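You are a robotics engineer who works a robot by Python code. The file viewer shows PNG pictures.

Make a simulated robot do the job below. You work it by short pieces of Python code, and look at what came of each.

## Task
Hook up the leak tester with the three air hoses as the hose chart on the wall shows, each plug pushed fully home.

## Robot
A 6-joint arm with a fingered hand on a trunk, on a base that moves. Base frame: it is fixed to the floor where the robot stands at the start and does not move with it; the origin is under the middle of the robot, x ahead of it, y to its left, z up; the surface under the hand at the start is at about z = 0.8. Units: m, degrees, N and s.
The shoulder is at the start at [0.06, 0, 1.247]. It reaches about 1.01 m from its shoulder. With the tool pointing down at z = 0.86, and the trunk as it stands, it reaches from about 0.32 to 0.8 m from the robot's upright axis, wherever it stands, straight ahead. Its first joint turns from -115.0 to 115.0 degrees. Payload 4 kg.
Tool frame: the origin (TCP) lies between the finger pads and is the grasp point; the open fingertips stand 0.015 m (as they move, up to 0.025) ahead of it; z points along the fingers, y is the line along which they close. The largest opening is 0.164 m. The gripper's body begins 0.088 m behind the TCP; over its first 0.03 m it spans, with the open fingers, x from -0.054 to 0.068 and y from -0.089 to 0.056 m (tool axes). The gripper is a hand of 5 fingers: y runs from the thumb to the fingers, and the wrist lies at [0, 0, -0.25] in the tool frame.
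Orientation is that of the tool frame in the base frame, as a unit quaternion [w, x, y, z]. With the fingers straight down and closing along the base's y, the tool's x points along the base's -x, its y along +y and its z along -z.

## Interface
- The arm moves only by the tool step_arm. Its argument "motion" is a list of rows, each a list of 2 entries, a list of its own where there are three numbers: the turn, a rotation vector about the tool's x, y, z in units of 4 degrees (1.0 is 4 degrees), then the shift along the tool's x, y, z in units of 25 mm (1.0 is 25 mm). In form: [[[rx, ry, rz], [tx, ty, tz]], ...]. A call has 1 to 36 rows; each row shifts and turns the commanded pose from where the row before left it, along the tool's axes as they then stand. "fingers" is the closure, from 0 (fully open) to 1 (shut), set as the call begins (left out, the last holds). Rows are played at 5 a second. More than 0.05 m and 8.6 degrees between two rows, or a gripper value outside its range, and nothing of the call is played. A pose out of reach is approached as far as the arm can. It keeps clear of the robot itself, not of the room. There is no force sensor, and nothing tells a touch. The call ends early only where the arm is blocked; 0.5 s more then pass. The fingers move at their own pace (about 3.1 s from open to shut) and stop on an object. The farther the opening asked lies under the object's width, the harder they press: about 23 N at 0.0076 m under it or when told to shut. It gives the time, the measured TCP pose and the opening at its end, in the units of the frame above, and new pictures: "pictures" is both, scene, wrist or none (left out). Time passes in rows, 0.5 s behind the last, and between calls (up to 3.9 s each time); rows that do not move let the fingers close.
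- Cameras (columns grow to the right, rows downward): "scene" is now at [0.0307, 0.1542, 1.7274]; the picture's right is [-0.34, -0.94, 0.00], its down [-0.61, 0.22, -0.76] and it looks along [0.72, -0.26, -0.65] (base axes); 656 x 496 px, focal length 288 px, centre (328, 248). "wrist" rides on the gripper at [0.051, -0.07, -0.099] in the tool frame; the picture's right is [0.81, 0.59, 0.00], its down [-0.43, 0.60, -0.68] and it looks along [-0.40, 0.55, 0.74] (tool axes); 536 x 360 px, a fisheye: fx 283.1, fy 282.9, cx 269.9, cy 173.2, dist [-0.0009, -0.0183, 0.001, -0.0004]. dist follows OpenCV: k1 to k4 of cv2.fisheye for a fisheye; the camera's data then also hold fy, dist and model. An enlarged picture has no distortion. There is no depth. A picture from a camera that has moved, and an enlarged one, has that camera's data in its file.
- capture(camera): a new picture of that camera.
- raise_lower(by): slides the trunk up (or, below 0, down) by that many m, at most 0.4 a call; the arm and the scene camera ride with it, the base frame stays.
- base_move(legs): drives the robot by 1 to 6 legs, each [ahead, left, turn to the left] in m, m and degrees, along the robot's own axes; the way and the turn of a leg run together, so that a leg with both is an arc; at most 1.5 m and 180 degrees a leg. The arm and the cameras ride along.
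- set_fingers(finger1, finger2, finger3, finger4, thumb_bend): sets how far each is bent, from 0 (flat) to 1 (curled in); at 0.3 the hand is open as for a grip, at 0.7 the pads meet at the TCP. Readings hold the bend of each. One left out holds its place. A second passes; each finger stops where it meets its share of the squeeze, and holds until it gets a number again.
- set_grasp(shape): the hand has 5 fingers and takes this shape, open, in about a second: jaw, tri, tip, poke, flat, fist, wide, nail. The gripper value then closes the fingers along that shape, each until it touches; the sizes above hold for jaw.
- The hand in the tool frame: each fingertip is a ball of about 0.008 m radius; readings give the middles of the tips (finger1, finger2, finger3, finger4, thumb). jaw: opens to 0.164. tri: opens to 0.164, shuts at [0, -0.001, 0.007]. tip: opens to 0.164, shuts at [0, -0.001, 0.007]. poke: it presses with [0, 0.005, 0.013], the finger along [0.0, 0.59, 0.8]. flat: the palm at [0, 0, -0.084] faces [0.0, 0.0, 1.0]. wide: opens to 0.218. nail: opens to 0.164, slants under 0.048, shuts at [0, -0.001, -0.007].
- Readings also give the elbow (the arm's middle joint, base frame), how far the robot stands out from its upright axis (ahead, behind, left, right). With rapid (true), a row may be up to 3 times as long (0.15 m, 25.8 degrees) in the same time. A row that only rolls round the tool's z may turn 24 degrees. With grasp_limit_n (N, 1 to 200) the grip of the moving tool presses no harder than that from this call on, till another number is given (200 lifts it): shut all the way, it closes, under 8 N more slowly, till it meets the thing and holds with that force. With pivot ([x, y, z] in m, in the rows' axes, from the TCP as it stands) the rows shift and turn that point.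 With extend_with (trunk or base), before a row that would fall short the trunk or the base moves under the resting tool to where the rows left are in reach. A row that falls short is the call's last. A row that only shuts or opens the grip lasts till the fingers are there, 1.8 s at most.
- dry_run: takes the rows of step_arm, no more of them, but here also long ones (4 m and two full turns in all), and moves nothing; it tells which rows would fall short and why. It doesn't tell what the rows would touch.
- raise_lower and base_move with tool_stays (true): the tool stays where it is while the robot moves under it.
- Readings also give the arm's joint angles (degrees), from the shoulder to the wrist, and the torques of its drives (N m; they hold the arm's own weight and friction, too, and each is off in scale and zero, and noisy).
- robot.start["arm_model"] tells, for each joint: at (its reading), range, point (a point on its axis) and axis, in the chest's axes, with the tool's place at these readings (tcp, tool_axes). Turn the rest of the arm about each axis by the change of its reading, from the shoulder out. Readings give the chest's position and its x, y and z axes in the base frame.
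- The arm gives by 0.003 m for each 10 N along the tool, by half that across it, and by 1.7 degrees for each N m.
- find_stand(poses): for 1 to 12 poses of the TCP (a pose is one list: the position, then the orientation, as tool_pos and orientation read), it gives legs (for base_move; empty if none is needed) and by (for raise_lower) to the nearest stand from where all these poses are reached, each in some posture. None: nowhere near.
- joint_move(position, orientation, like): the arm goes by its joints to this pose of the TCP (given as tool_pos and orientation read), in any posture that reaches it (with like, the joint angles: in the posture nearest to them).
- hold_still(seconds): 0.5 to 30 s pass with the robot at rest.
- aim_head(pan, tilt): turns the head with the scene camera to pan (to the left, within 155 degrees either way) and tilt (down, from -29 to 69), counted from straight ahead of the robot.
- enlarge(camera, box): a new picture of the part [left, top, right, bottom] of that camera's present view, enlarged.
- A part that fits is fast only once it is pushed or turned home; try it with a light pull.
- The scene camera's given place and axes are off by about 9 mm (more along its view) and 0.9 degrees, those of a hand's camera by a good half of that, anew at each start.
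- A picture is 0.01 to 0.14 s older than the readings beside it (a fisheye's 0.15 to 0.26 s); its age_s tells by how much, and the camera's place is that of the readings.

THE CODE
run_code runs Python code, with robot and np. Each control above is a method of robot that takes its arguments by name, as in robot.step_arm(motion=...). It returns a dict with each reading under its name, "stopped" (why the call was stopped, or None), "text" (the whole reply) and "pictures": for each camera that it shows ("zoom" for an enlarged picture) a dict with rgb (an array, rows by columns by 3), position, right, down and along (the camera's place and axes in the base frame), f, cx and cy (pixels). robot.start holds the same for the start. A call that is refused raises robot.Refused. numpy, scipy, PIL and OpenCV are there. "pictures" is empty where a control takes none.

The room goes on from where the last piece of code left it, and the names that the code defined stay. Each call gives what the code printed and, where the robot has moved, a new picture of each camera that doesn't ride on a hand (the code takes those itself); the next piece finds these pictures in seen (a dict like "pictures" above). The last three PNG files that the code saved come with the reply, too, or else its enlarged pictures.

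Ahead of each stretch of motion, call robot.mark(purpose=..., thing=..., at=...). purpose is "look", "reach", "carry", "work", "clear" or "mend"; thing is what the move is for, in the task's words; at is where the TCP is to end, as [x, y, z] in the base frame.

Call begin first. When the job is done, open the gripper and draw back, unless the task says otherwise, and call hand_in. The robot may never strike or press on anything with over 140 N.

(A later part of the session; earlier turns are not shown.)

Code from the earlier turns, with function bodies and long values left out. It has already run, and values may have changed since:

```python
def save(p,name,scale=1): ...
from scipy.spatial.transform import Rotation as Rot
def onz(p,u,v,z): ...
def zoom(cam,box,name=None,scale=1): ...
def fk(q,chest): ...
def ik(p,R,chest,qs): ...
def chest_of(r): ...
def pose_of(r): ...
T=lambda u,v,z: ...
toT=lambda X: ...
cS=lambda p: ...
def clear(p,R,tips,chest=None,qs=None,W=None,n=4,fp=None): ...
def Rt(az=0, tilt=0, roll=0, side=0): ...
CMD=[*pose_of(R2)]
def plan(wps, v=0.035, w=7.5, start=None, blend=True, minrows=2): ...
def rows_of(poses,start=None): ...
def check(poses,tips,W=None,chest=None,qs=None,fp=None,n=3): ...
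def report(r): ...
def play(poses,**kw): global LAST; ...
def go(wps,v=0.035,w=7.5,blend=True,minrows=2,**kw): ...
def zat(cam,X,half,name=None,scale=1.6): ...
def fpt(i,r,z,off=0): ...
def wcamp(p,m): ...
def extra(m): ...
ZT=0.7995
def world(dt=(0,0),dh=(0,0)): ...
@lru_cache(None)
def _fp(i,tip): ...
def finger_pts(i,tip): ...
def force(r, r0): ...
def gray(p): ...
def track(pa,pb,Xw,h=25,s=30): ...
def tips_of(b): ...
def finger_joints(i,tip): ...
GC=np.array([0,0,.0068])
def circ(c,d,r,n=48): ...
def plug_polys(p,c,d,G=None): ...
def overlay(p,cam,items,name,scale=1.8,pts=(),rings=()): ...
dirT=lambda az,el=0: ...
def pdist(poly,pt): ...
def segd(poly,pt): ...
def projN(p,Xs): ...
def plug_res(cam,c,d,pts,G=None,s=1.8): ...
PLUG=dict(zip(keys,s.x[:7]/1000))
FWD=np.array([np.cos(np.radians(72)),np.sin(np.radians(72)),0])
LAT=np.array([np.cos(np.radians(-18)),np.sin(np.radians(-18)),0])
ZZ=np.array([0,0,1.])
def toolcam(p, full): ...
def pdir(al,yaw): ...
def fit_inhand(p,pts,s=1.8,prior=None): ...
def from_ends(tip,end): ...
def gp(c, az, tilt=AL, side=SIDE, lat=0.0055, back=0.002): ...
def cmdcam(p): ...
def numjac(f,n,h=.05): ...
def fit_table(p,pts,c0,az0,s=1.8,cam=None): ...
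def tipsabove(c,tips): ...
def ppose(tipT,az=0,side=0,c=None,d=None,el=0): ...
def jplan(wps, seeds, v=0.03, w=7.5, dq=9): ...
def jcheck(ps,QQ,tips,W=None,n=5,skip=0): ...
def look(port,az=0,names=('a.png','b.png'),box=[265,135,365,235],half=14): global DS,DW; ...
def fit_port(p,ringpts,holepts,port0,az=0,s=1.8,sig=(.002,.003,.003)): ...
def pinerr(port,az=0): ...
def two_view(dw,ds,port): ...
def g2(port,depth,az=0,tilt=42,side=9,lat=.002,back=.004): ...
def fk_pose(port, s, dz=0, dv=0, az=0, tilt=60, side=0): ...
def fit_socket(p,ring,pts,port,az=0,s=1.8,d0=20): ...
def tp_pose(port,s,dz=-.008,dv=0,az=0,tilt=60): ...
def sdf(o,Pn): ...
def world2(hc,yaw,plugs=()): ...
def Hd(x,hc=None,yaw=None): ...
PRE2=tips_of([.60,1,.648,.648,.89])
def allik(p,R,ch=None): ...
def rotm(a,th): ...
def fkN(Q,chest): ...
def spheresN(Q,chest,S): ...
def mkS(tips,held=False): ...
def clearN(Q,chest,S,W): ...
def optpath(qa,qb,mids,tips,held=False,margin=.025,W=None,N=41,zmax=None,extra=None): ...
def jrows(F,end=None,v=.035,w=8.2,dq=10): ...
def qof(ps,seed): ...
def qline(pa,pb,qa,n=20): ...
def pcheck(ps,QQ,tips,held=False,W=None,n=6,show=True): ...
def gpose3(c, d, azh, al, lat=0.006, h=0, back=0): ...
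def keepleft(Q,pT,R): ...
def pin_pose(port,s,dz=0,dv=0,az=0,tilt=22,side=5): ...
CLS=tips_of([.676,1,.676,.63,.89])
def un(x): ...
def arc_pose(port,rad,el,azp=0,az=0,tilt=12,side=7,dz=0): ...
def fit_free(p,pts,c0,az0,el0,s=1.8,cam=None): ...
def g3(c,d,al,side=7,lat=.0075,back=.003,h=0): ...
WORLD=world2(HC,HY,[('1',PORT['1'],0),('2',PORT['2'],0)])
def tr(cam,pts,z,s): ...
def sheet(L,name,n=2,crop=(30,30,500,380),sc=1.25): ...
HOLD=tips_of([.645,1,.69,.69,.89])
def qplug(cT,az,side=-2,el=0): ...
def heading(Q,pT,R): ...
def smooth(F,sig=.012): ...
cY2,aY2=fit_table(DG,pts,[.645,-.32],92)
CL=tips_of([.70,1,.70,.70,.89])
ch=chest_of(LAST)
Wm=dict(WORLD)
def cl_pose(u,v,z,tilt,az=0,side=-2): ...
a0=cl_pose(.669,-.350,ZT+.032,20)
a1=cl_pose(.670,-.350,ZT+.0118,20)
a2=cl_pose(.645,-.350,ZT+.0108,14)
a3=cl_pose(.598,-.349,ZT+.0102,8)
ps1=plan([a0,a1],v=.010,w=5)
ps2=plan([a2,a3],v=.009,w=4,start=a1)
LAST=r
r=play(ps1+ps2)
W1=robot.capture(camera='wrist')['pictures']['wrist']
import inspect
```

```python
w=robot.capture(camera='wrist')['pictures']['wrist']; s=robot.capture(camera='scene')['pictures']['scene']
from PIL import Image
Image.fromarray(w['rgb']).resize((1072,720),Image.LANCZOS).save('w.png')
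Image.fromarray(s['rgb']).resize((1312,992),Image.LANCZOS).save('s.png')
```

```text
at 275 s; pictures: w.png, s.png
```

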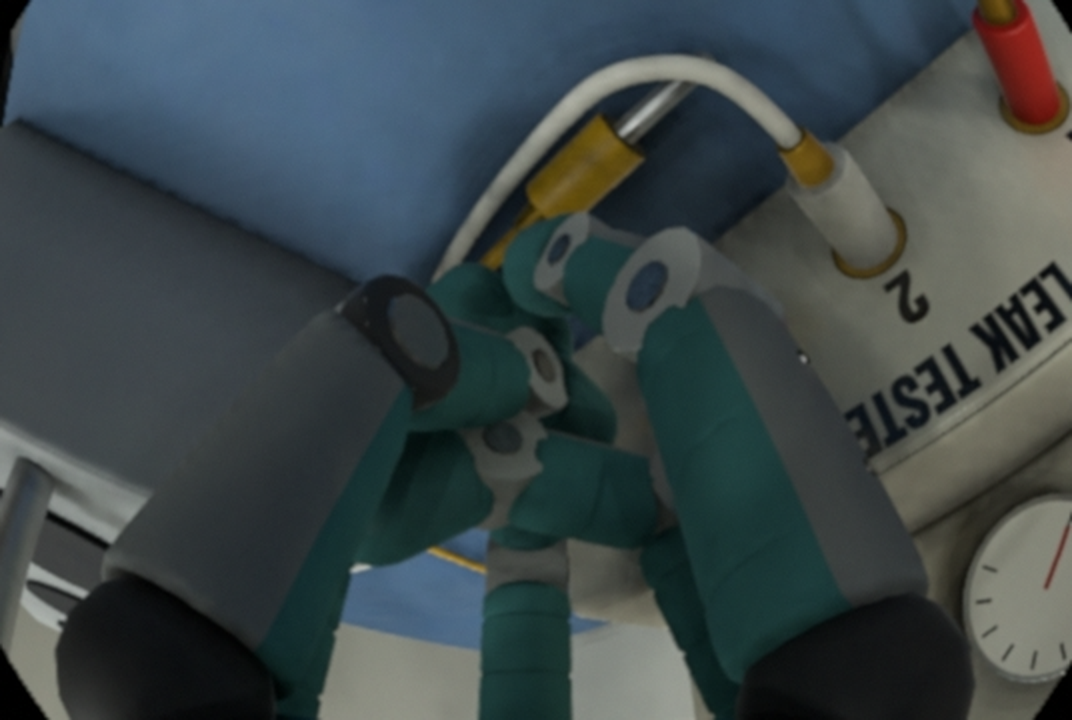

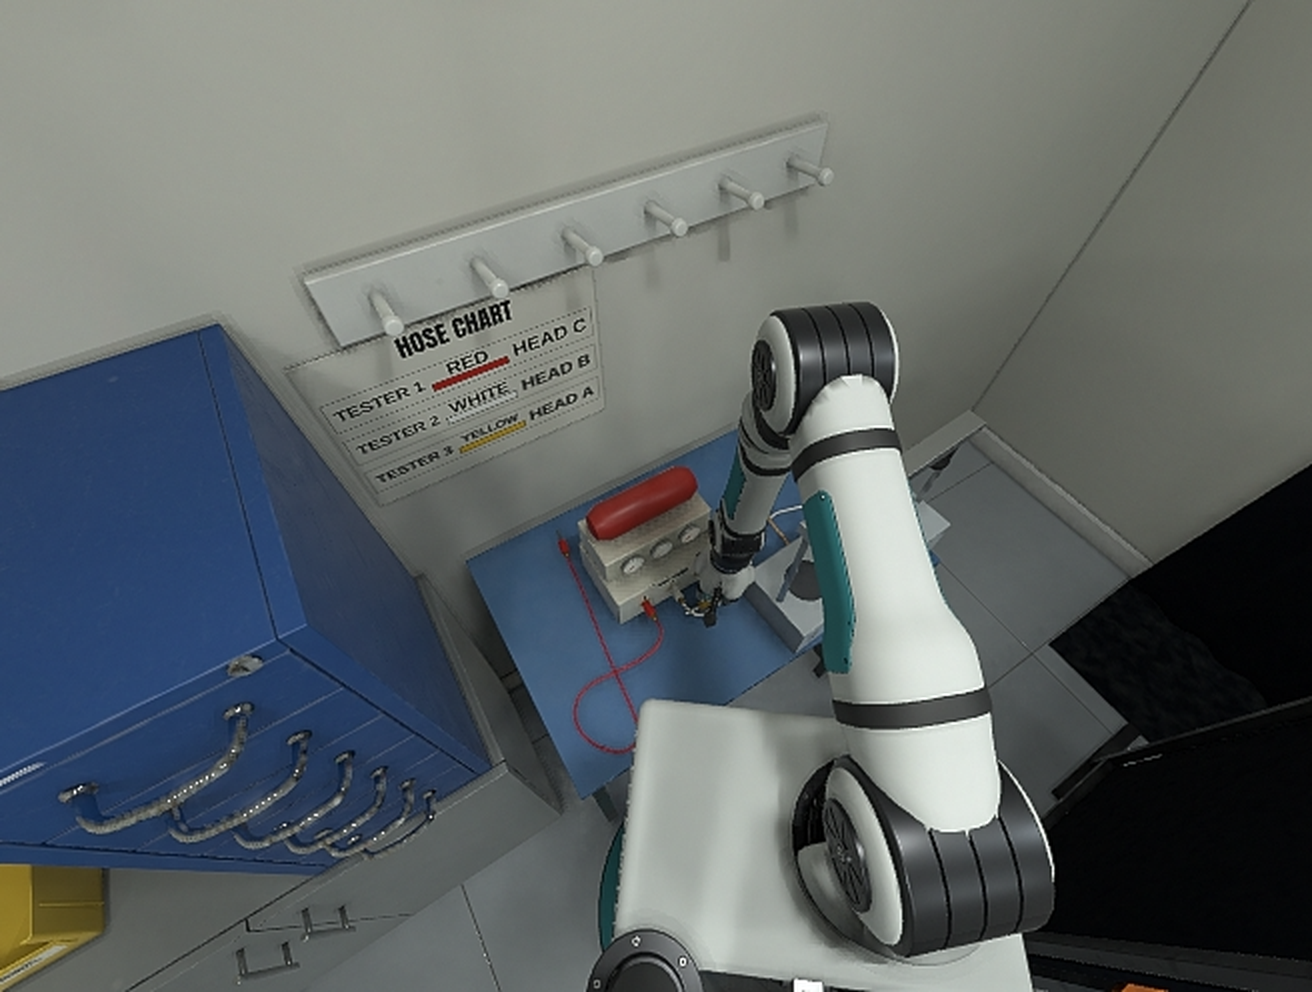

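```python
qa=np.array(LAST['joint angles'])
a0=cl_pose(.669,-.350,ZT+.032,20); a1=cl_pose(.670,-.350,ZT+.0118,20); a2=cl_pose(.645,-.350,ZT+.0108,14); a3=cl_pose(.598,-.349,ZT+.0102,8)
q0=qof(a0,[-13,69,0,112,-18,-21,11]); q1=qof(a1,q0); q2=qof(a2,q1); q3=qof(a3,q2)
print(np.array([qa,q0,q1,q2,q3]).round(1))
print(CL, CLS if 'CLS' in globals() else None)
F=np.r_[np.linspace(qa,q0,60),qline(a0,a1,q0,20)]
F=smooth(F,.004)
ps,QQ=jrows(F,a1,v=.012,w=4,dq=5)
print(QQ.round(1))
pcheck(ps,QQ,CL)
print(np.array([toT(p[0]) for p in ps]).round(3))
```

```text
[[-15.1  62.3   0.  111.4   4.    1.7 -12.3]
 [-12.6  65.4   0.  114.9 -19.3 -20.5  11.9]
 [-30.4 125.3   0.  114.6 142.  -57.9 -61.8]
 [-30.4 124.2   0.  115.4 144.4 -64.2 -64. ]
 [-29.2 123.3   0.  118.8 151.7 -67.6 -72.4]]
[[np.float64(0.007608452130361229), np.float64(-0.0024721359549995793), np.float64(0.0065)], [np.float64(-0.012931275550434409), np.float64(-0.017798373876248844), np.float64(-0.051)], [np.float64(-0.004702282018339784), np.float64(0.00647213595499958), np.float64(0.0065)], [np.float64(-0.0076084521303612295), np.float64(-0.0024721359549995784), np.float64(0.0065)], [np.float64(-9.184850993605148e-19), np.float64(0.015), np.float64(-0.026)]] [[np.float64(0.012515903754444202), np.float64(-0.004066663645974302), np.float64(0.0065)], [np.float64(-0.012931275550434409), np.float64(-0.017798373876248844), np.float64(-0.051)], [np.float64(-0.007735253920168933), np.float64(0.010646663645974292), np.float64(0.0065)], [np.float64(-0.021921852700603286), np.float64(-0.007122841720342533), np.float64(0.0065)], [np.float64(-9.184850993605148e-19), np.float64(0.015), np.float64(-0.026)]]
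[[-15.1  62.4   0.  111.5   3.6   1.3 -11.9]
 [-14.9  62.5   0.  111.7   2.3   0.1 -10.6]
 [-14.7  62.8   0.  111.9   0.6  -1.5  -8.8]
 [-14.6  63.    0.  112.2  -1.1  -3.1  -7. ]
 [-14.4  63.2   0.  112.4  -2.8  -4.8  -5.2]
 [-14.2  63.5   0.  112.7  -4.6  -6.5  -3.4]
 [-14.   63.7   0.  112.9  -6.4  -8.1  -1.5]
 [-13.8  63.9   0.  113.2  -8.2  -9.9   0.3]
 [-13.6  64.2   0.  113.5 -10.  -11.6   2.2]
 [-13.4  64.4   0.  113.8 -11.9 -13.4   4.2]
 [-13.2  64.7   0.  114.1 -13.8 -15.2   6.2]
 [-13.   65.    0.  114.3 -15.8 -17.1   8.2]
 [-12.8  65.2   0.  114.6 -17.8 -19.   10.3]
 [-12.8  66.    0.  114.9 -17.8 -20.7  11.2]
 [-13.   66.8   0.  114.9 -15.6 -21.3  10.2]
 [-13.3  67.6   0.  115.  -13.3 -21.9   9.2]
 [-13.5  68.4   0.  115.  -11.  -22.4   8.1]
 [-13.8  69.2   0.  115.   -8.7 -23.    7.1]
 [-14.1  70.    0.  115.1  -6.3 -23.6   6. ]
 [-14.3  70.9   0.  115.1  -3.8 -24.1   4.8]
 [-14.6  71.8   0.  115.1  -1.3 -24.7   3.7]
 [-14.9  72.7   0.  115.2   1.3 -25.4   2.5]
 [-15.2  73.7   0.  115.2   4.  -26.    1.3]
 [-15.5  74.6   0.  115.3   6.7 -26.6   0.1]
 [-15.8  75.6   0.  115.3   9.5 -27.3  -1.2]
 [-16.1  76.6   0.  115.3  12.4 -28.   -2.5]
 [-16.5  77.7   0.  115.4  15.4 -28.7  -3.9]
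 [-16.8  78.8   0.  115.4  18.5 -29.4  -5.3]
 [-17.1  79.9   0.  115.5  21.7 -30.2  -6.8]
 [-17.5  81.1   0.  115.5  25.1 -31.   -8.3]
 [-17.9  82.3   0.  115.6  28.5 -31.8  -9.9]
 [-18.3  83.6   0.  115.6  32.1 -32.7 -11.5]
 [-18.7  84.9   0.  115.7  35.9 -33.5 -13.2]
 [-19.1  86.2   0.  115.7  39.7 -34.5 -15. ]
 [-19.6  87.6   0.  115.8  43.7 -35.4 -16.8]
 [-20.   89.1   0.  115.9  47.8 -36.4 -18.7]
 [-20.5  90.6   0.  115.9  52.  -37.4 -20.6]
 [-20.9  92.1   0.  116.   56.3 -38.4 -22.5]
 [-21.4  93.6   0.  116.   60.5 -39.4 -24.4]
 [-21.9  95.    0.  116.1  64.7 -40.4 -26.3]
 [-22.3  96.5   0.  116.2  68.9 -41.4 -28.2]
 [-22.8  97.9   0.  116.2  72.9 -42.3 -30. ]
 [-23.2  99.3   0.  116.3  76.8 -43.3 -31.8]
 [-23.6 100.6   0.  116.3  80.6 -44.1 -33.5]
 [-24.  101.9   0.  116.4  84.2 -45.  -35.2]
 [-24.4 103.1   0.  116.4  87.8 -45.9 -36.8]
 [-24.8 104.4   0.  116.5  91.2 -46.7 -38.4]
 [-25.1 105.5   0.  116.5  94.5 -47.5 -39.9]
 [-25.5 106.6   0.  116.6  97.7 -48.2 -41.3]
 [-25.8 107.7   0.  116.6 100.8 -49.  -42.8]
 [-26.2 108.8   0.  116.7 103.9 -49.7 -44.1]
 [-26.5 109.8   0.  116.7 106.8 -50.4 -45.5]
 [-26.8 110.9   0.  116.7 109.7 -51.1 -46.8]
 [-27.1 111.9   0.  116.8 112.5 -51.7 -48.1]
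 [-27.4 112.8   0.  116.8 115.3 -52.4 -49.3]
 [-27.7 113.8   0.  116.9 118.  -53.  -50.5]
 [-28.  114.7   0.  116.9 120.6 -53.6 -51.7]
 [-28.3 115.6   0.  116.9 123.2 -54.3 -52.9]
 [-28.6 116.5   0.  117.  125.8 -54.9 -54.1]
 [-28.9 117.4   0.  117.  128.3 -55.5 -55.2]
 [-29.1 118.3   0.  117.1 130.8 -56.  -56.4]
 [-29.4 119.1   0.  117.1 133.2 -56.6 -57.5]
 [-29.7 120.    0.  117.1 135.6 -57.2 -58.6]
 [-29.9 120.8   0.  117.2 138.  -57.8 -59.7]
 [-30.2 121.7   0.  117.1 140.3 -58.3 -60.7]
 [-30.3 123.4   0.  116.1 141.6 -58.3 -61.5]
 [-30.3 124.8   0.  115.  141.9 -58.  -61.7]
 [-30.4 125.3   0.  114.6 142.  -57.9 -61.8]]
68 rows [('f3/tank', (-33, 47)), ('f3/tup', (-29, 53)), ('f3/tlow', (-22, 60)), ('f1/gauges', (-15, 55)), ('wrist/bar', (1, 54)), ('f4/table', (2, 67))]
qmin [-30.  62.   0. 111. -18. -58. -62.] qmax [-13. 125.   0. 117. 142.   1.  11.]
[[0.61, -0.369, 1.354], [0.603, -0.394, 1.335], [0.596, -0.423, 1.315], [0.588, -0.454, 1.298], [0.581, -0.486, 1.284], [0.6, -0.476, 1.264], [0.623, -0.455, 1.247], [0.647, -0.435, 1.23], [0.672, -0.415, 1.214], [0.697, -0.397, 1.197], [0.724, -0.38, 1.178], [0.749, -0.368, 1.156], [0.771, -0.36, 1.13], [0.786, -0.357, 1.098], [0.793, -0.358, 1.063], [0.791, -0.36, 1.027], [0.782, -0.361, 0.992], [0.768, -0.362, 0.959], [0.75, -0.362, 0.929], [0.729, -0.36, 0.9], [0.705, -0.357, 0.873], [0.679, -0.352, 0.849], [0.668, -0.35, 0.821]]
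every row is in reach
[[ 0.61  -0.369  1.354]
 [ 0.608 -0.376  1.349]
 [ 0.606 -0.385  1.341]
 [ 0.603 -0.394  1.335]
 [ 0.601 -0.404  1.328]
 [ 0.598 -0.414  1.322]
 [ 0.596 -0.423  1.315]
 [ 0.593 -0.433  1.309]
 [ 0.591 -0.444  1.304]
 [ 0.588 -0.454  1.298]
 [ 0.586 -0.465  1.293]
 [ 0.583 -0.475  1.289]
 [ 0.581 -0.486  1.284]
 [ 0.584 -0.489  1.277]
 [ 0.592 -0.483  1.27 ]
 [ 0.6   -0.476  1.264]
 [ 0.607 -0.469  1.258]
 [ 0.615 -0.462  1.252]
 [ 0.623 -0.455  1.247]
 [ 0.631 -0.448  1.241]
 [ 0.639 -0.441  1.235]
 [ 0.647 -0.435  1.23 ]
 [ 0.655 -0.428  1.224]
 [ 0.663 -0.421  1.219]
 [ 0.672 -0.415  1.214]
 [ 0.68  -0.409  1.208]
 [ 0.689 -0.402  1.202]
 [ 0.697 -0.397  1.197]
 [ 0.706 -0.391  1.191]
 [ 0.715 -0.385  1.185]
 [ 0.724 -0.38   1.178]
 [ 0.732 -0.376  1.171]
 [ 0.741 -0.371  1.164]
 [ 0.749 -0.368  1.156]
 [ 0.757 -0.364  1.148]
 [ 0.764 -0.362  1.139]
 [ 0.771 -0.36   1.13 ]
 [ 0.777 -0.358  1.12 ]
 [ 0.782 -0.357  1.109]
 [ 0.786 -0.357  1.098]
 [ 0.79  -0.357  1.086]
 [ 0.792 -0.357  1.074]
 [ 0.793 -0.358  1.063]
 [ 0.793 -0.358  1.051]
 [ 0.792 -0.359  1.039]
 [ 0.791 -0.36   1.027]
 [ 0.788 -0.36   1.015]
 [ 0.785 -0.361  1.004]
 [ 0.782 -0.361  0.992]
 [ 0.778 -0.362  0.981]
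 [ 0.773 -0.362  0.97 ]
 [ 0.768 -0.362  0.959]
 [ 0.762 -0.362  0.949]
 [ 0.756 -0.362  0.939]
 [ 0.75  -0.362  0.929]
 [ 0.743 -0.361  0.919]
 [ 0.736 -0.361  0.909]
 [ 0.729 -0.36   0.9  ]
 [ 0.721 -0.359  0.891]
 [ 0.713 -0.358  0.882]
 [ 0.705 -0.357  0.873]
 [ 0.697 -0.356  0.865]
 [ 0.688 -0.354  0.857]
 [ 0.679 -0.352  0.849]
 [ 0.671 -0.351  0.841]
 [ 0.667 -0.35   0.83 ]
 [ 0.668 -0.35   0.821]
 [ 0.668 -0.35   0.818]]
at 275 s; pictures: scene
```

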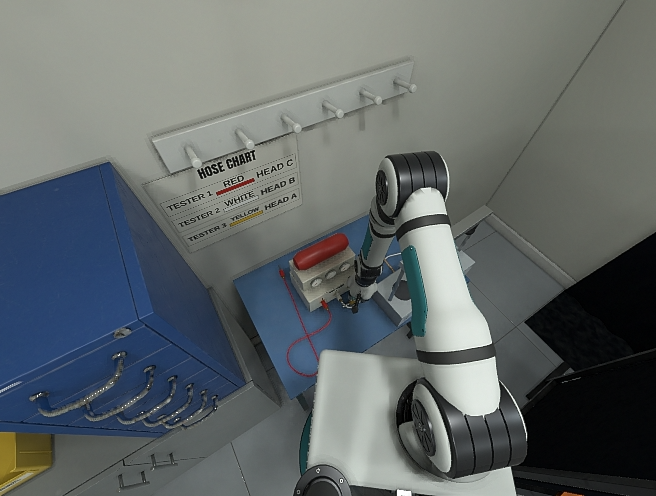

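```python
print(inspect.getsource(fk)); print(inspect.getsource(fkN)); print(robot.start['arm_model'])
import types
used=set()
for k,f in list(globals().items()):
    if isinstance(f,types.FunctionType) and f.__globals__ is globals():
        def walk(c):
            used.update(c.co_names)
            for x in c.co_consts:
                if isinstance(x,types.CodeType): walk(x)
        walk(f.__code__)
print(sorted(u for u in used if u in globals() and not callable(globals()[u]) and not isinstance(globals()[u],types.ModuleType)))
```

```text
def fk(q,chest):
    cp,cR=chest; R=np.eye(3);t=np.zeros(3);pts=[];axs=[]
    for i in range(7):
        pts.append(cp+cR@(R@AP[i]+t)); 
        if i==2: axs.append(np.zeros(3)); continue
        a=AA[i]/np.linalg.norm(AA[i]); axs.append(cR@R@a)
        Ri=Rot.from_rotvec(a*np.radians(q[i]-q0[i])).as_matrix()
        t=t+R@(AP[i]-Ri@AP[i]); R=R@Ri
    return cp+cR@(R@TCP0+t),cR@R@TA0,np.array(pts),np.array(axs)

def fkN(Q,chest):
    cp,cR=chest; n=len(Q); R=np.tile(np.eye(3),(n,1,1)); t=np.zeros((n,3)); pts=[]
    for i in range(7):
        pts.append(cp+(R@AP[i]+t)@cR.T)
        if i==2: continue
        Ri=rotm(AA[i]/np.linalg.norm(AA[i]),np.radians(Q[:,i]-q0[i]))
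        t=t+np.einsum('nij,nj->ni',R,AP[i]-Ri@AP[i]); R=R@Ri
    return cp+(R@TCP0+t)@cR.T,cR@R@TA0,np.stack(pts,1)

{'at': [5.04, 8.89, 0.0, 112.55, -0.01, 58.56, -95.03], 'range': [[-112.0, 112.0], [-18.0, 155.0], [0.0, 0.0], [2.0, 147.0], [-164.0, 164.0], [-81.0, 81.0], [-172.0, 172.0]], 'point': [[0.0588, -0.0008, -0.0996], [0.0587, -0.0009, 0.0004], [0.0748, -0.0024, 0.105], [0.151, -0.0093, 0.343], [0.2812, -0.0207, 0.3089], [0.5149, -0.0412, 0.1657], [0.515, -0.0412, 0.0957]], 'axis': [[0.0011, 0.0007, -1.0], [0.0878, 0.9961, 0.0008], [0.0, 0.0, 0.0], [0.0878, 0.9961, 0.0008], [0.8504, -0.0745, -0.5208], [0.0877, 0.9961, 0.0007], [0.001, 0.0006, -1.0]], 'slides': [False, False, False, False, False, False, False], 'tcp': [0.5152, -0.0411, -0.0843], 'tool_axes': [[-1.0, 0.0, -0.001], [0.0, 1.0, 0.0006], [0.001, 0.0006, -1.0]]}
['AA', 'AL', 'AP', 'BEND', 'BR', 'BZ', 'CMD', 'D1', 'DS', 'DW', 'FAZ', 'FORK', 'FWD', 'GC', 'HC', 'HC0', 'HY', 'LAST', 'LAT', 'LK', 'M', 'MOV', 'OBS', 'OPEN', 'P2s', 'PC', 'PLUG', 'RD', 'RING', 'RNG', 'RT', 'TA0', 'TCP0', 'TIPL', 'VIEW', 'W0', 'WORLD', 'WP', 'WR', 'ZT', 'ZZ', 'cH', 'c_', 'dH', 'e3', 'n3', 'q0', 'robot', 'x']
at 275 s; pictures: none, as the robot has not moved
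```

```python
q0=np.array(robot.start['arm_model']['at'])
qa=np.array(LAST['joint angles']); pp,RR,_,_=fk(qa,chest_of(LAST)); print(pp-CMD[0], np.degrees(Rot.from_matrix(RR@CMD[1].T).magnitude()))
qA=qof(a0,[-13,69,0,112,-18,-21,11]); qB=qof(a1,qA); qC=qof(a2,qB); qD=qof(a3,qC)
print(np.array([qa,qA,qB,qC,qD]).round(1))
F=np.r_[np.linspace(qa,qA,60),qline(a0,a1,qA,20)]
F=smooth(F,.004)
ps,QQ=jrows(F,a1,v=.012,w=4,dq=5)
print(QQ.round(1))
ok=pcheck(ps,QQ,CL)
print(np.array([toT(p[0]) for p in ps]).round(3))
```

```text
[-0.001  -0.0007  0.0005] 0.20268829644153205
[[-15.1  62.3   0.  111.4   4.    1.7 -12.3]
 [-12.6  65.4   0.  114.9 -19.3 -20.5  11.9]
 [-12.7  68.8   0.  112.2 -18.7 -21.1  11.3]
 [-12.8  67.7   0.  113.  -16.2 -14.9   9.1]
 [-11.6  66.7   0.  116.4  -9.  -11.4   0.7]]
[[-15.   62.4   0.  111.6   2.9   0.7 -11.2]
 [-14.6  62.9   0.  112.   -0.3  -2.4  -7.8]
 [-14.2  63.5   0.  112.7  -4.6  -6.5  -3.4]
 [-13.7  64.    0.  113.3  -8.9 -10.6   1.1]
 [-13.3  64.6   0.  114.  -13.2 -14.7   5.6]
 [-12.8  65.3   0.  114.5 -17.5 -18.8  10. ]
 [-12.7  67.    0.  113.7 -19.  -20.8  11.6]
 [-12.7  68.3   0.  112.6 -18.7 -21.   11.3]
 [-12.7  68.8   0.  112.2 -18.7 -21.1  11.3]]
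9 rows [('f4/table', (2, 8)), ('f4/head', (4, 3)), ('f2/tlow', (11, 8)), ('f1/plug2', (15, 8)), ('fore/bar', (19, 8)), ('fore/postL', (25, 8))]
qmin [-15.  62.   0. 112. -19. -21. -11.] qmax [-13.  69.   0. 115.   3.   1.  12.]
[[0.644, -0.351, 0.848], [0.655, -0.359, 0.84], [0.667, -0.35, 0.828]]
every row is in reach
[[ 0.644 -0.351  0.848]
 [ 0.646 -0.355  0.845]
 [ 0.65  -0.358  0.842]
 [ 0.655 -0.359  0.84 ]
 [ 0.66  -0.357  0.838]
 [ 0.665 -0.352  0.837]
 [ 0.667 -0.35   0.828]
 [ 0.668 -0.35   0.82 ]
 [ 0.668 -0.35   0.818]]
at 275 s; pictures: scene
```

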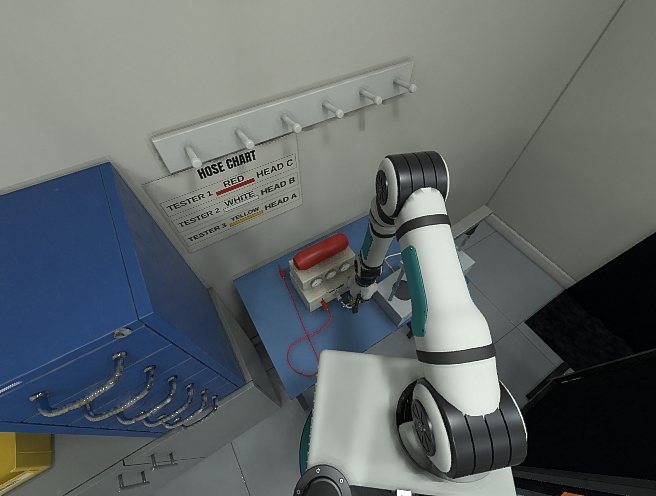

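```python
def play(poses,**kw):
    global LAST
    pics=kw.pop('pictures',None)
    for i in range(0,len(poses),36):
        seg=poses[i:i+36]; k=dict(kw)
        if pics and i+36>=len(poses): k['pictures']=pics
        rows=rows_of(seg); t=robot.dry_run(motion=rows)['text'].split('\n')[0]
        if not t.startswith('every'): raise RuntimeError('dry run: '+t)
        r=robot.step_arm(motion=rows,**k); CMD[:]=seg[-1]; LAST=r; kw.pop('fingers',None)
        report(r)
        if r['stopped'] or 'out of reach' in r['text']: print(r['text']); CMD[:]=pose_of(r); break
    return r
Fa=np.linspace(qa,qA,60); s_=np.linspace(0,1,60); Fa[:,0]-=1.0*4*s_*(1-s_)
F=smooth(np.r_[Fa,qline(a0,a1,qA,20)],.004)
ps,QQ=jrows(F,a1,v=.012,w=4,dq=5)
ok=pcheck(ps,QQ,CL); print(np.array([toT(p[0]) for p in ps]).round(3).tolist())
if ok:
    robot.mark(purpose='mend',thing='yellow hose plug: sweep it out of the white hose loop',at=a3[0].tolist())
    r=play(ps,pictures='wrist'); save(r['pictures']['wrist'],'w.png',2)
```

```text
9 rows [('f4/table', (2, 8)), ('f4/head', (9, 8)), ('f2/tlow', (11, 8)), ('f1/plug2', (15, 8)), ('fore/bar', (19, 8)), ('fore/postL', (25, 8))]
qmin [-15.  62.   0. 112. -19. -21. -11.] qmax [-13.  69.   0. 115.   3.   1.  12.]
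[[0.644, -0.35, 0.848], [0.658, -0.352, 0.84], [0.667, -0.35, 0.828]]
every row is in reach
[[0.644, -0.35, 0.848], [0.648, -0.351, 0.845], [0.653, -0.352, 0.842], [0.658, -0.352, 0.84], [0.662, -0.351, 0.838], [0.665, -0.35, 0.837], [0.667, -0.35, 0.828], [0.668, -0.35, 0.82], [0.668, -0.35, 0.818]]
t 277.9 stop None T [ 0.6691 -0.3514  0.8188] err(mm,T) [ 1.4 -1.6  1.1] rot [ 0.  -0.1 -0. ] w 0.0202 q [-12.5, 68.6, 0.0, 112.2, -19.2, -21.0, 11.6] tau [1.5, -21.04, 2.01, -2.52, 0.15, -0.2, -0.24]
at 278 s; pictures: scene, w.png
```

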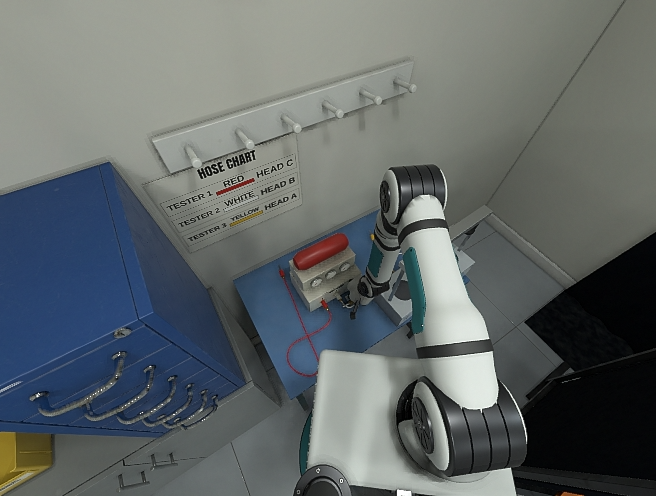

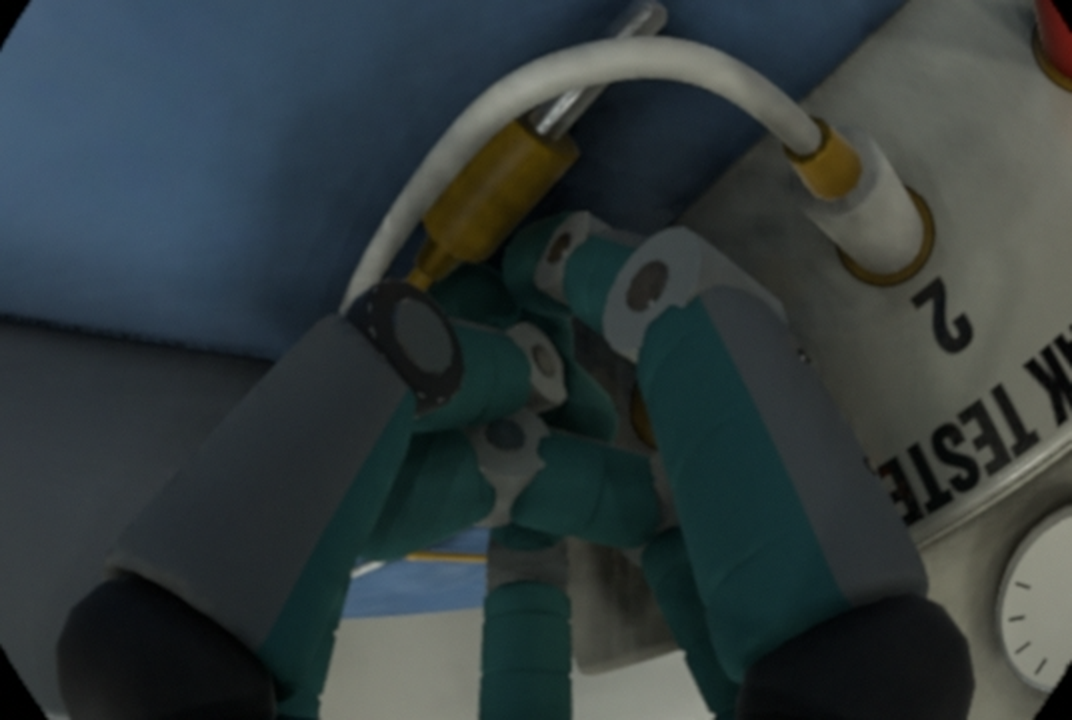

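```python
F=np.r_[qline(a1,a2,qB,20),qline(a2,a3,qC,30)]
ps,QQ=jrows(smooth(F,.004),a3,v=.008,w=4,dq=5)
ok=pcheck(ps,QQ,CL,n=8)
if ok:
    r=play(ps,pictures='wrist'); save(r['pictures']['wrist'],'w.png',2)
    zat('scene',T(.62,-.33,.81),45,'s.png',1.6)
```

```text
11 rows [('f4/table', (2, 9)), ('f4/head', (9, 0)), ('f2/tlow', (12, 0)), ('palm/postL', (15, 10)), ('f1/plug2', (16, 0)), ('fore/bar', (19, 0)), ('f2/gauges', (46, 0)), ('palm/discA', (46, 10))]
qmin [-13.  67.   0. 112. -19. -21.   1.] qmax [-12.  69.   0. 116.  -9. -11.  11.]
[[0.666, -0.35, 0.818], [0.644, -0.35, 0.817], [0.621, -0.349, 0.817], [0.599, -0.349, 0.816]]
every row is in reach
t 280.6 stop None T [ 0.5998 -0.3488  0.8157] err(mm,T) [ 2.7 -0.1 -0.7] rot [ 0.3 -0.  -0.5] w 0.0185 q [-11.5, 66.6, 0.0, 116.3, -10.6, -11.2, 2.6] tau [3.1, -16.84, 1.99, 1.78, 0.11, 1.55, -0.42]
at 281 s; pictures: scene, w.png, s.png
```

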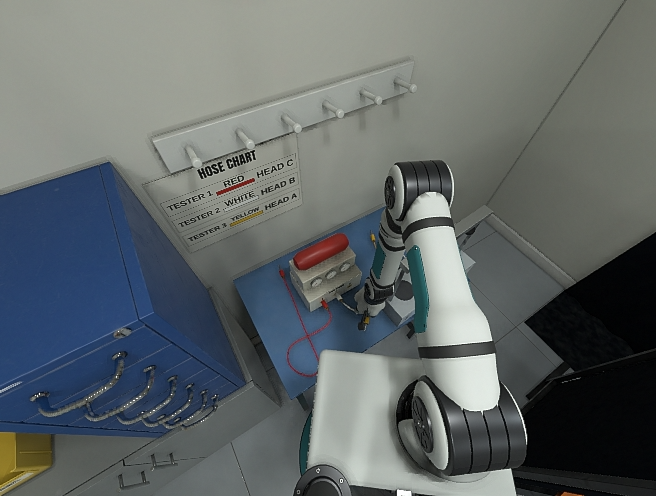

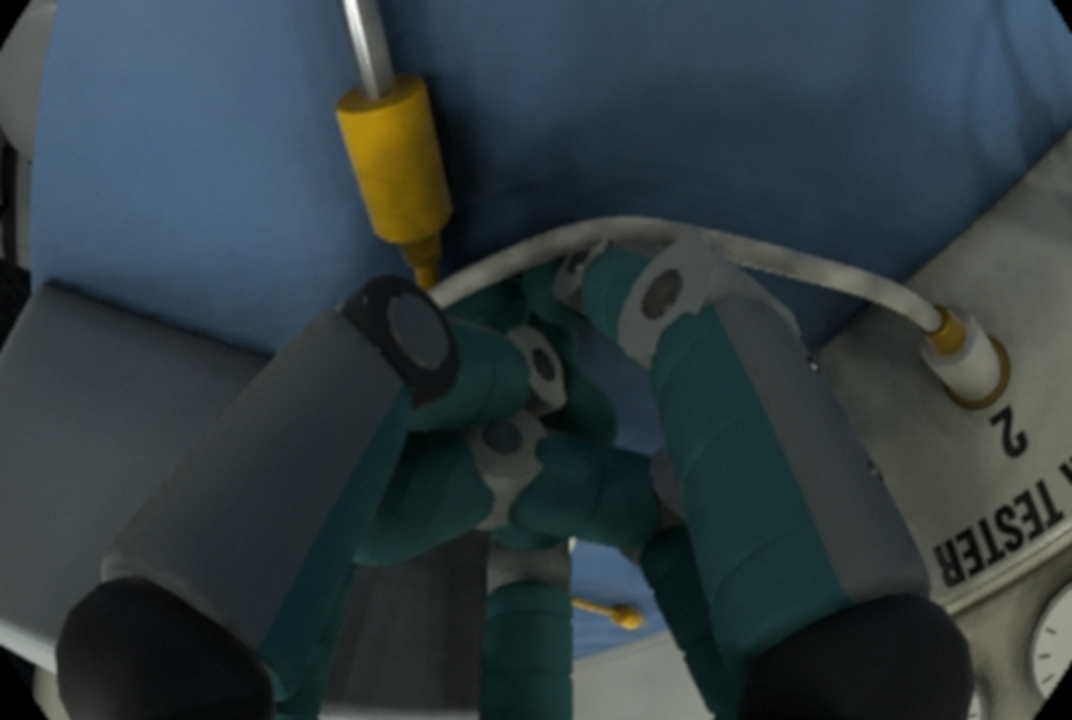

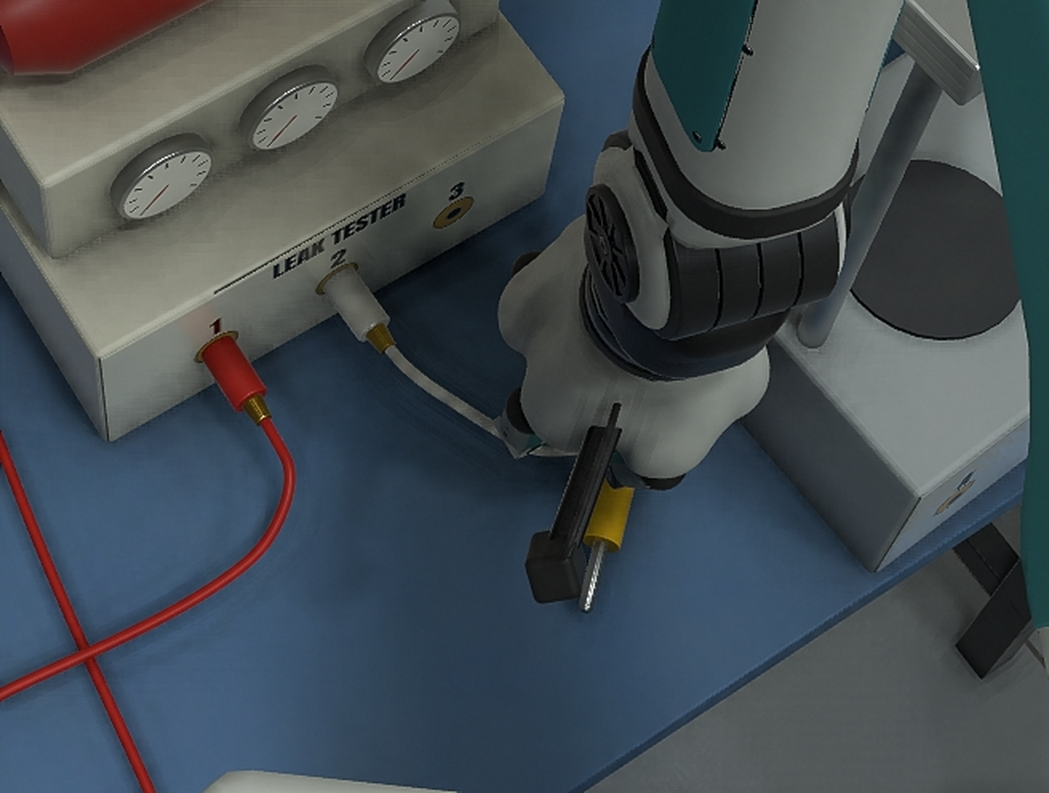

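```python
print(force(LAST,{'joint torques':[1.5,-20,2.0,-2.0,.1,0,-.24]}), LAST['bend'])
D1=zoom('wrist',[130,0,290,160],'a.png',1.8)
DS=zat('scene',T(.72,-.52,.81),45,'b.png',1.6)
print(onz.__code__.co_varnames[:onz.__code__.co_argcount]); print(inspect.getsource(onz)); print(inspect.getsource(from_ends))
```

```text
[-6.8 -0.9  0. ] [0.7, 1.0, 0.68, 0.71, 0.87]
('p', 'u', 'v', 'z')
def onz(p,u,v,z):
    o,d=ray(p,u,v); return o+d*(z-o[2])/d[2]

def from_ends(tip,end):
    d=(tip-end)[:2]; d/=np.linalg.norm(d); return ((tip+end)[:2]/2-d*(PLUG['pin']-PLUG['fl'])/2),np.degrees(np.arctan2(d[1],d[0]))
at 281 s; pictures: a.png, b.png
```

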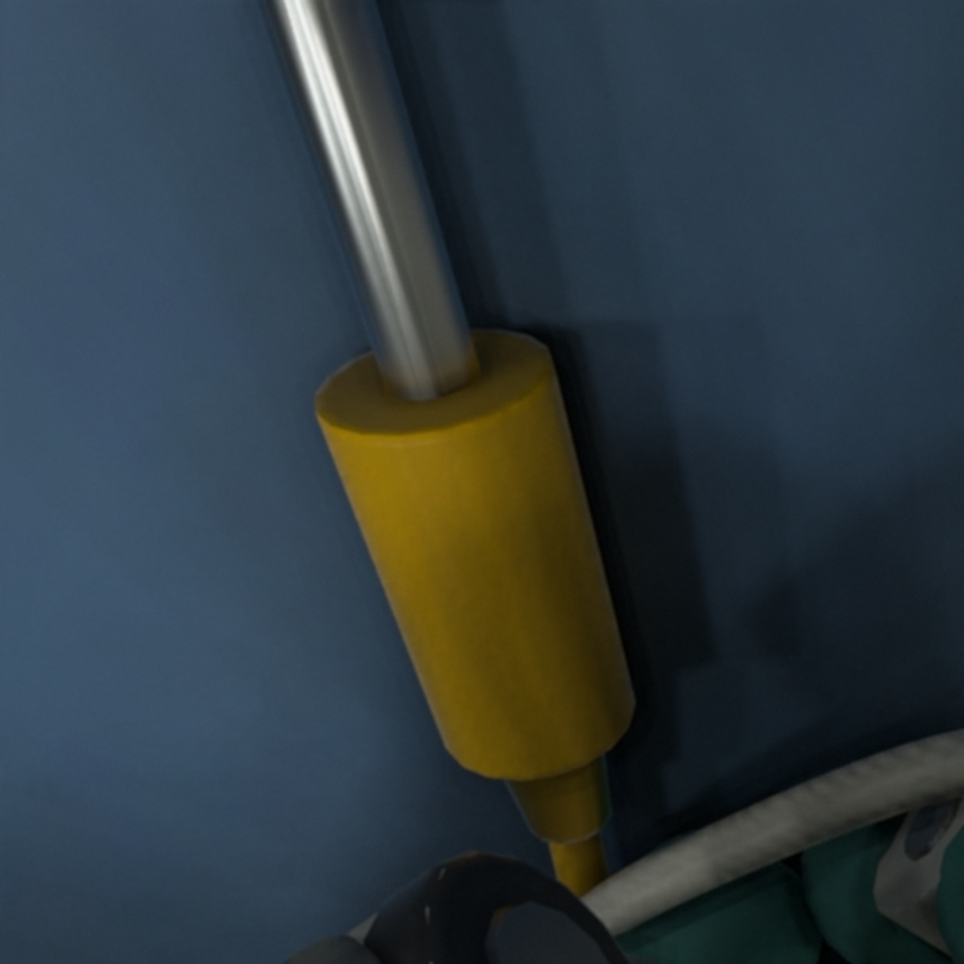

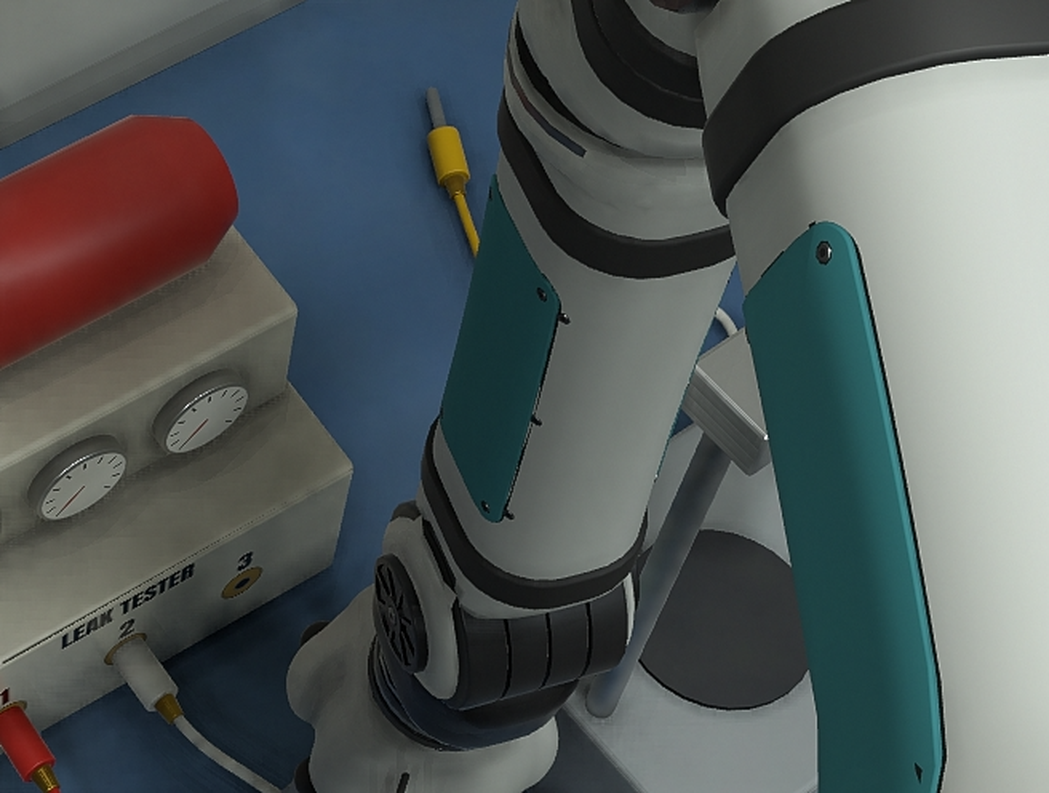

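```python
pts=dict(bar=[(318,410),(360,530),(443,745),(500,778),(560,772),(633,705),(595,530),(551,352),(500,332),(335,375)],pin=[(373,350),(320,180),(268,10),(472,335),(425,160),(378,5)],fer=[(512,790),(528,828),(606,765),(608,815),(570,842)])
cY2,aY2=fit_table(D1,pts,(.562,-.325),140)
overlay(D1,cmdcam(D1),[(T(*cY2,ZT+PLUG['br']),dirT(aY2))],'a.png')
cam=cS(DS); f=lambda u,v,z: toT(onz(cam,(u+.5)/1.6-.5,(v+.5)/1.6-.5,z))
tip=f(432,88,ZT+.007); end=f(459,198,ZT+.007); print(tip,end,from_ends(tip,end), f(476,255,ZT+.003), f(725,315,ZT+.003))
```

```text
table fit [ 557.3 -331.4  130.9] maxres 3.8
[ 0.8916 -0.5956  0.8065] [ 0.8292 -0.5657  0.8065] (array([ 0.8515, -0.5764]), np.float64(-25.567541068963553)) [ 0.7993 -0.5544  0.8025] [ 0.7087 -0.636   0.8025]
at 281 s; pictures: a.png
```

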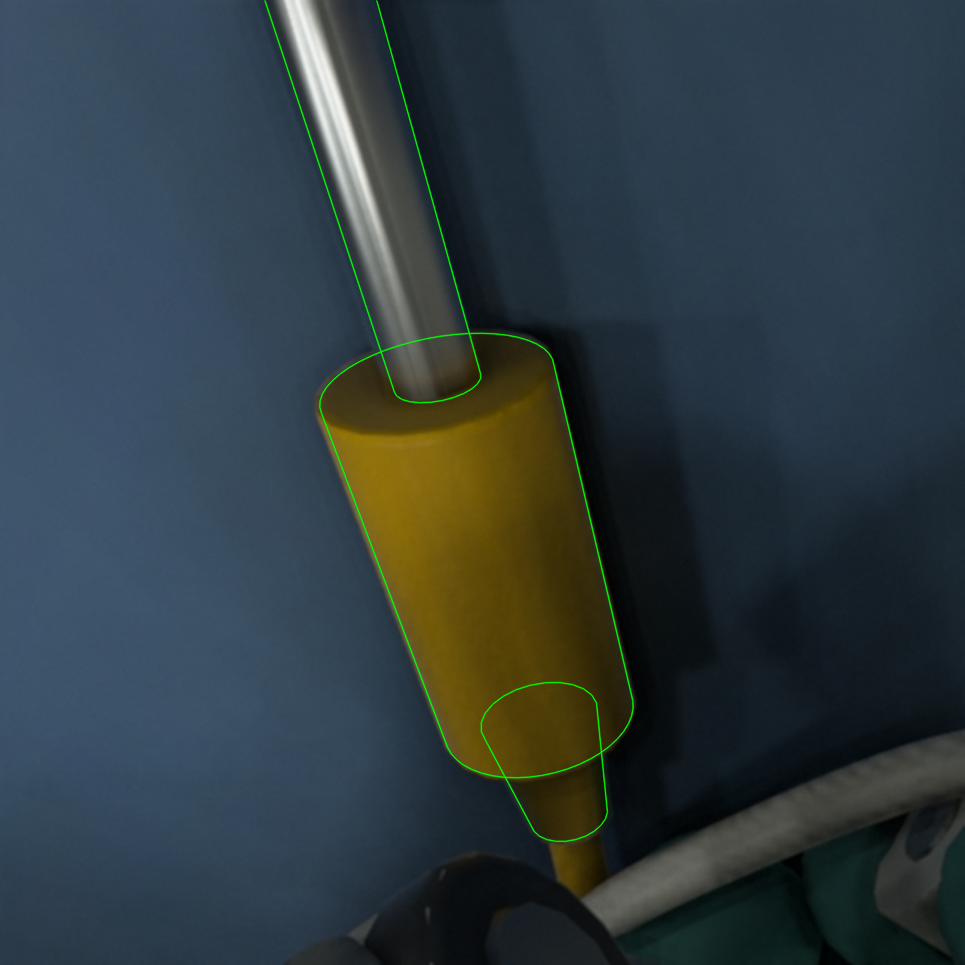

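```python
b1=cl_pose(.603,-.347,ZT+.02,8); b2=cl_pose(.600,-.325,ZT+.065,10)
ps=plan([b1,b2],v=.015)
qs=np.array(LAST['joint angles']); QQ=[]
for p_ in ps: qs=qof(p_,qs); QQ.append(qs)
QQ=np.array(QQ); print(QQ.round(0))
if pcheck(ps,QQ,CL):
    robot.mark(purpose='clear',thing='hoses',at=b2[0].tolist())
    r=play(ps,pictures='wrist'); save(r['pictures']['wrist'],'w.png',2)
    zat('scene',T(.62,-.36,.81),45,'s.png',1.6)
```

```text
[[-12.  66.   0. 117.  -9. -11.   1.]
 [-12.  65.   0. 118.  -9. -11.   2.]
 [-13.  63.   0. 119. -10. -11.   2.]
 [-13.  61.   0. 121. -10. -12.   3.]
 [-14.  59.   0. 123. -10. -12.   4.]
 [-14.  58.   0. 125. -10. -13.   4.]
 [-15.  57.   0. 125. -10. -13.   4.]]
7 rows [('f4/table', (5, 0)), ('f3/head', (13, 0)), ('palm/postL', (16, 0)), ('fore/bar', (21, 0)), ('f4/discA', (49, 0)), ('f2/plug2', (61, 1))]
qmin [-15.  57.   0. 117. -10. -13.   1.] qmax [-12.  66.   0. 125.  -9. -11.   4.]
[[0.599, -0.348, 0.82], [0.6, -0.336, 0.849], [0.599, -0.325, 0.871]]
every row is in reach
t 282.5 stop None T [ 0.5998 -0.3253  0.8703] err(mm,T) [ 1.  -0.5 -0.9] rot [-0.   0.3 -0.2] w 0.0196 q [-14.7, 57.4, 0.0, 124.9, -9.1, -12.2, 4.0] tau [1.72, -19.52, 2.02, -1.9, 0.06, -0.01, -0.2]
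at 283 s; pictures: scene, w.png, s.png
```

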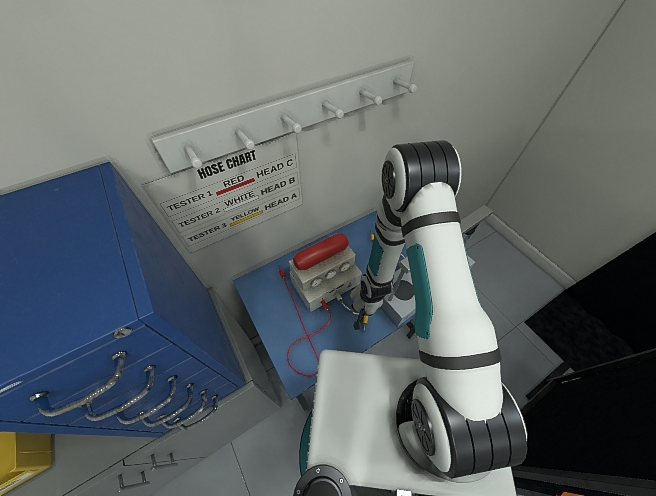

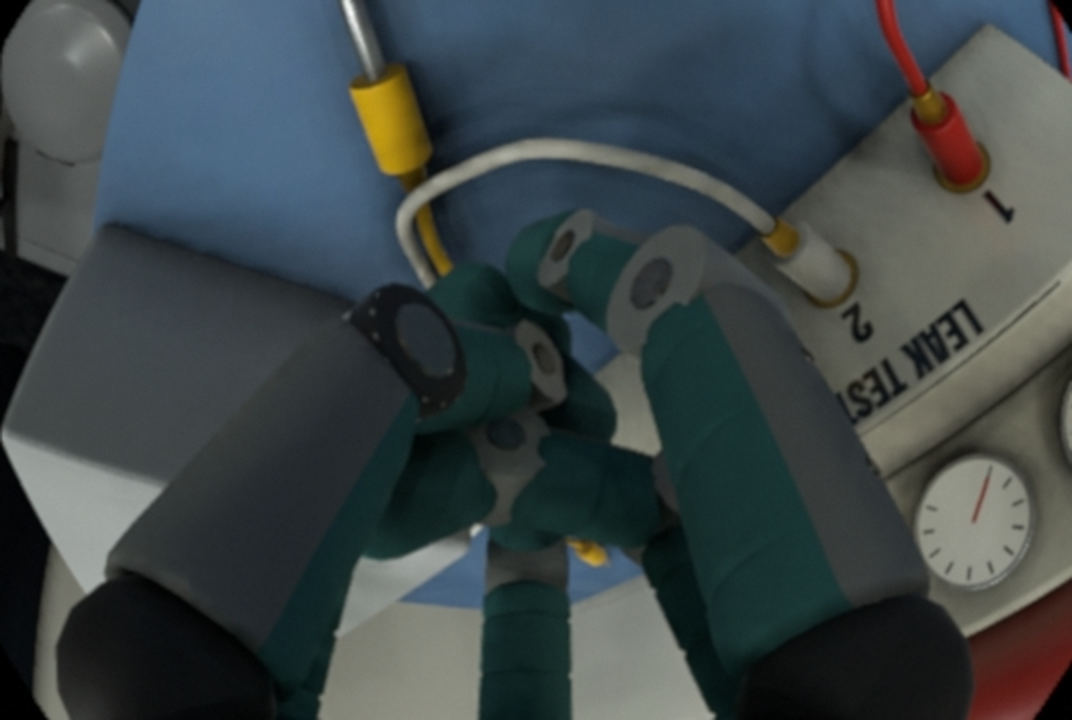

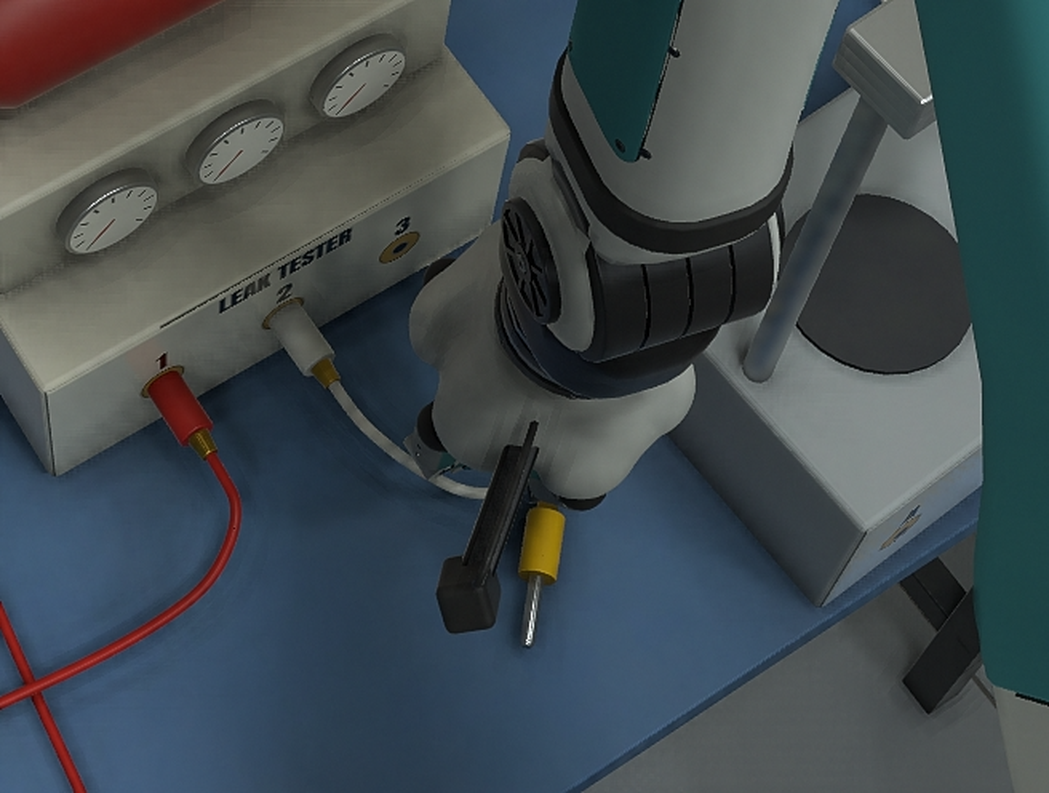

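```python
D1=zoom('wrist',[185,30,405,190],'a.png',1.8)
DS=zat('scene',T(.62,-.31,.82),18,'b.png',1.6)
print(GC,FWD,LAT,ZZ,PRE2,HOLD)
```

```text
[0.     0.     0.0068] [0.309  0.9511 0.    ] [ 0.9511 -0.309   0.    ] [0. 0. 1.] [[np.float64(0.028056167230707026), np.float64(-0.009116001334060948), np.float64(0.0065)], [np.float64(-0.012931275550434409), np.float64(-0.017798373876248844), np.float64(-0.051)], [np.float64(-0.011273721138969626), np.float64(0.015516945952111482), np.float64(0.0065)], [np.float64(-0.018241263982541035), np.float64(-0.0059269459521114854), np.float64(0.0065)], [np.float64(-9.184850993605148e-19), np.float64(0.015), np.float64(-0.026)]] [[np.float64(0.01885469543555141), np.float64(-0.006126261913483329), np.float64(0.0065)], [np.float64(-0.012931275550434409), np.float64(-0.017798373876248844), np.float64(-0.051)], [np.float64(-0.0059660203107686025), np.float64(0.008211522492905719), np.float64(0.0065)], [np.float64(-0.009653223640395812), np.float64(-0.003136522492905716), np.float64(0.0065)], [np.float64(-9.184850993605148e-19), np.float64(0.015), np.float64(-0.026)]]
at 283 s; pictures: a.png, b.png
```

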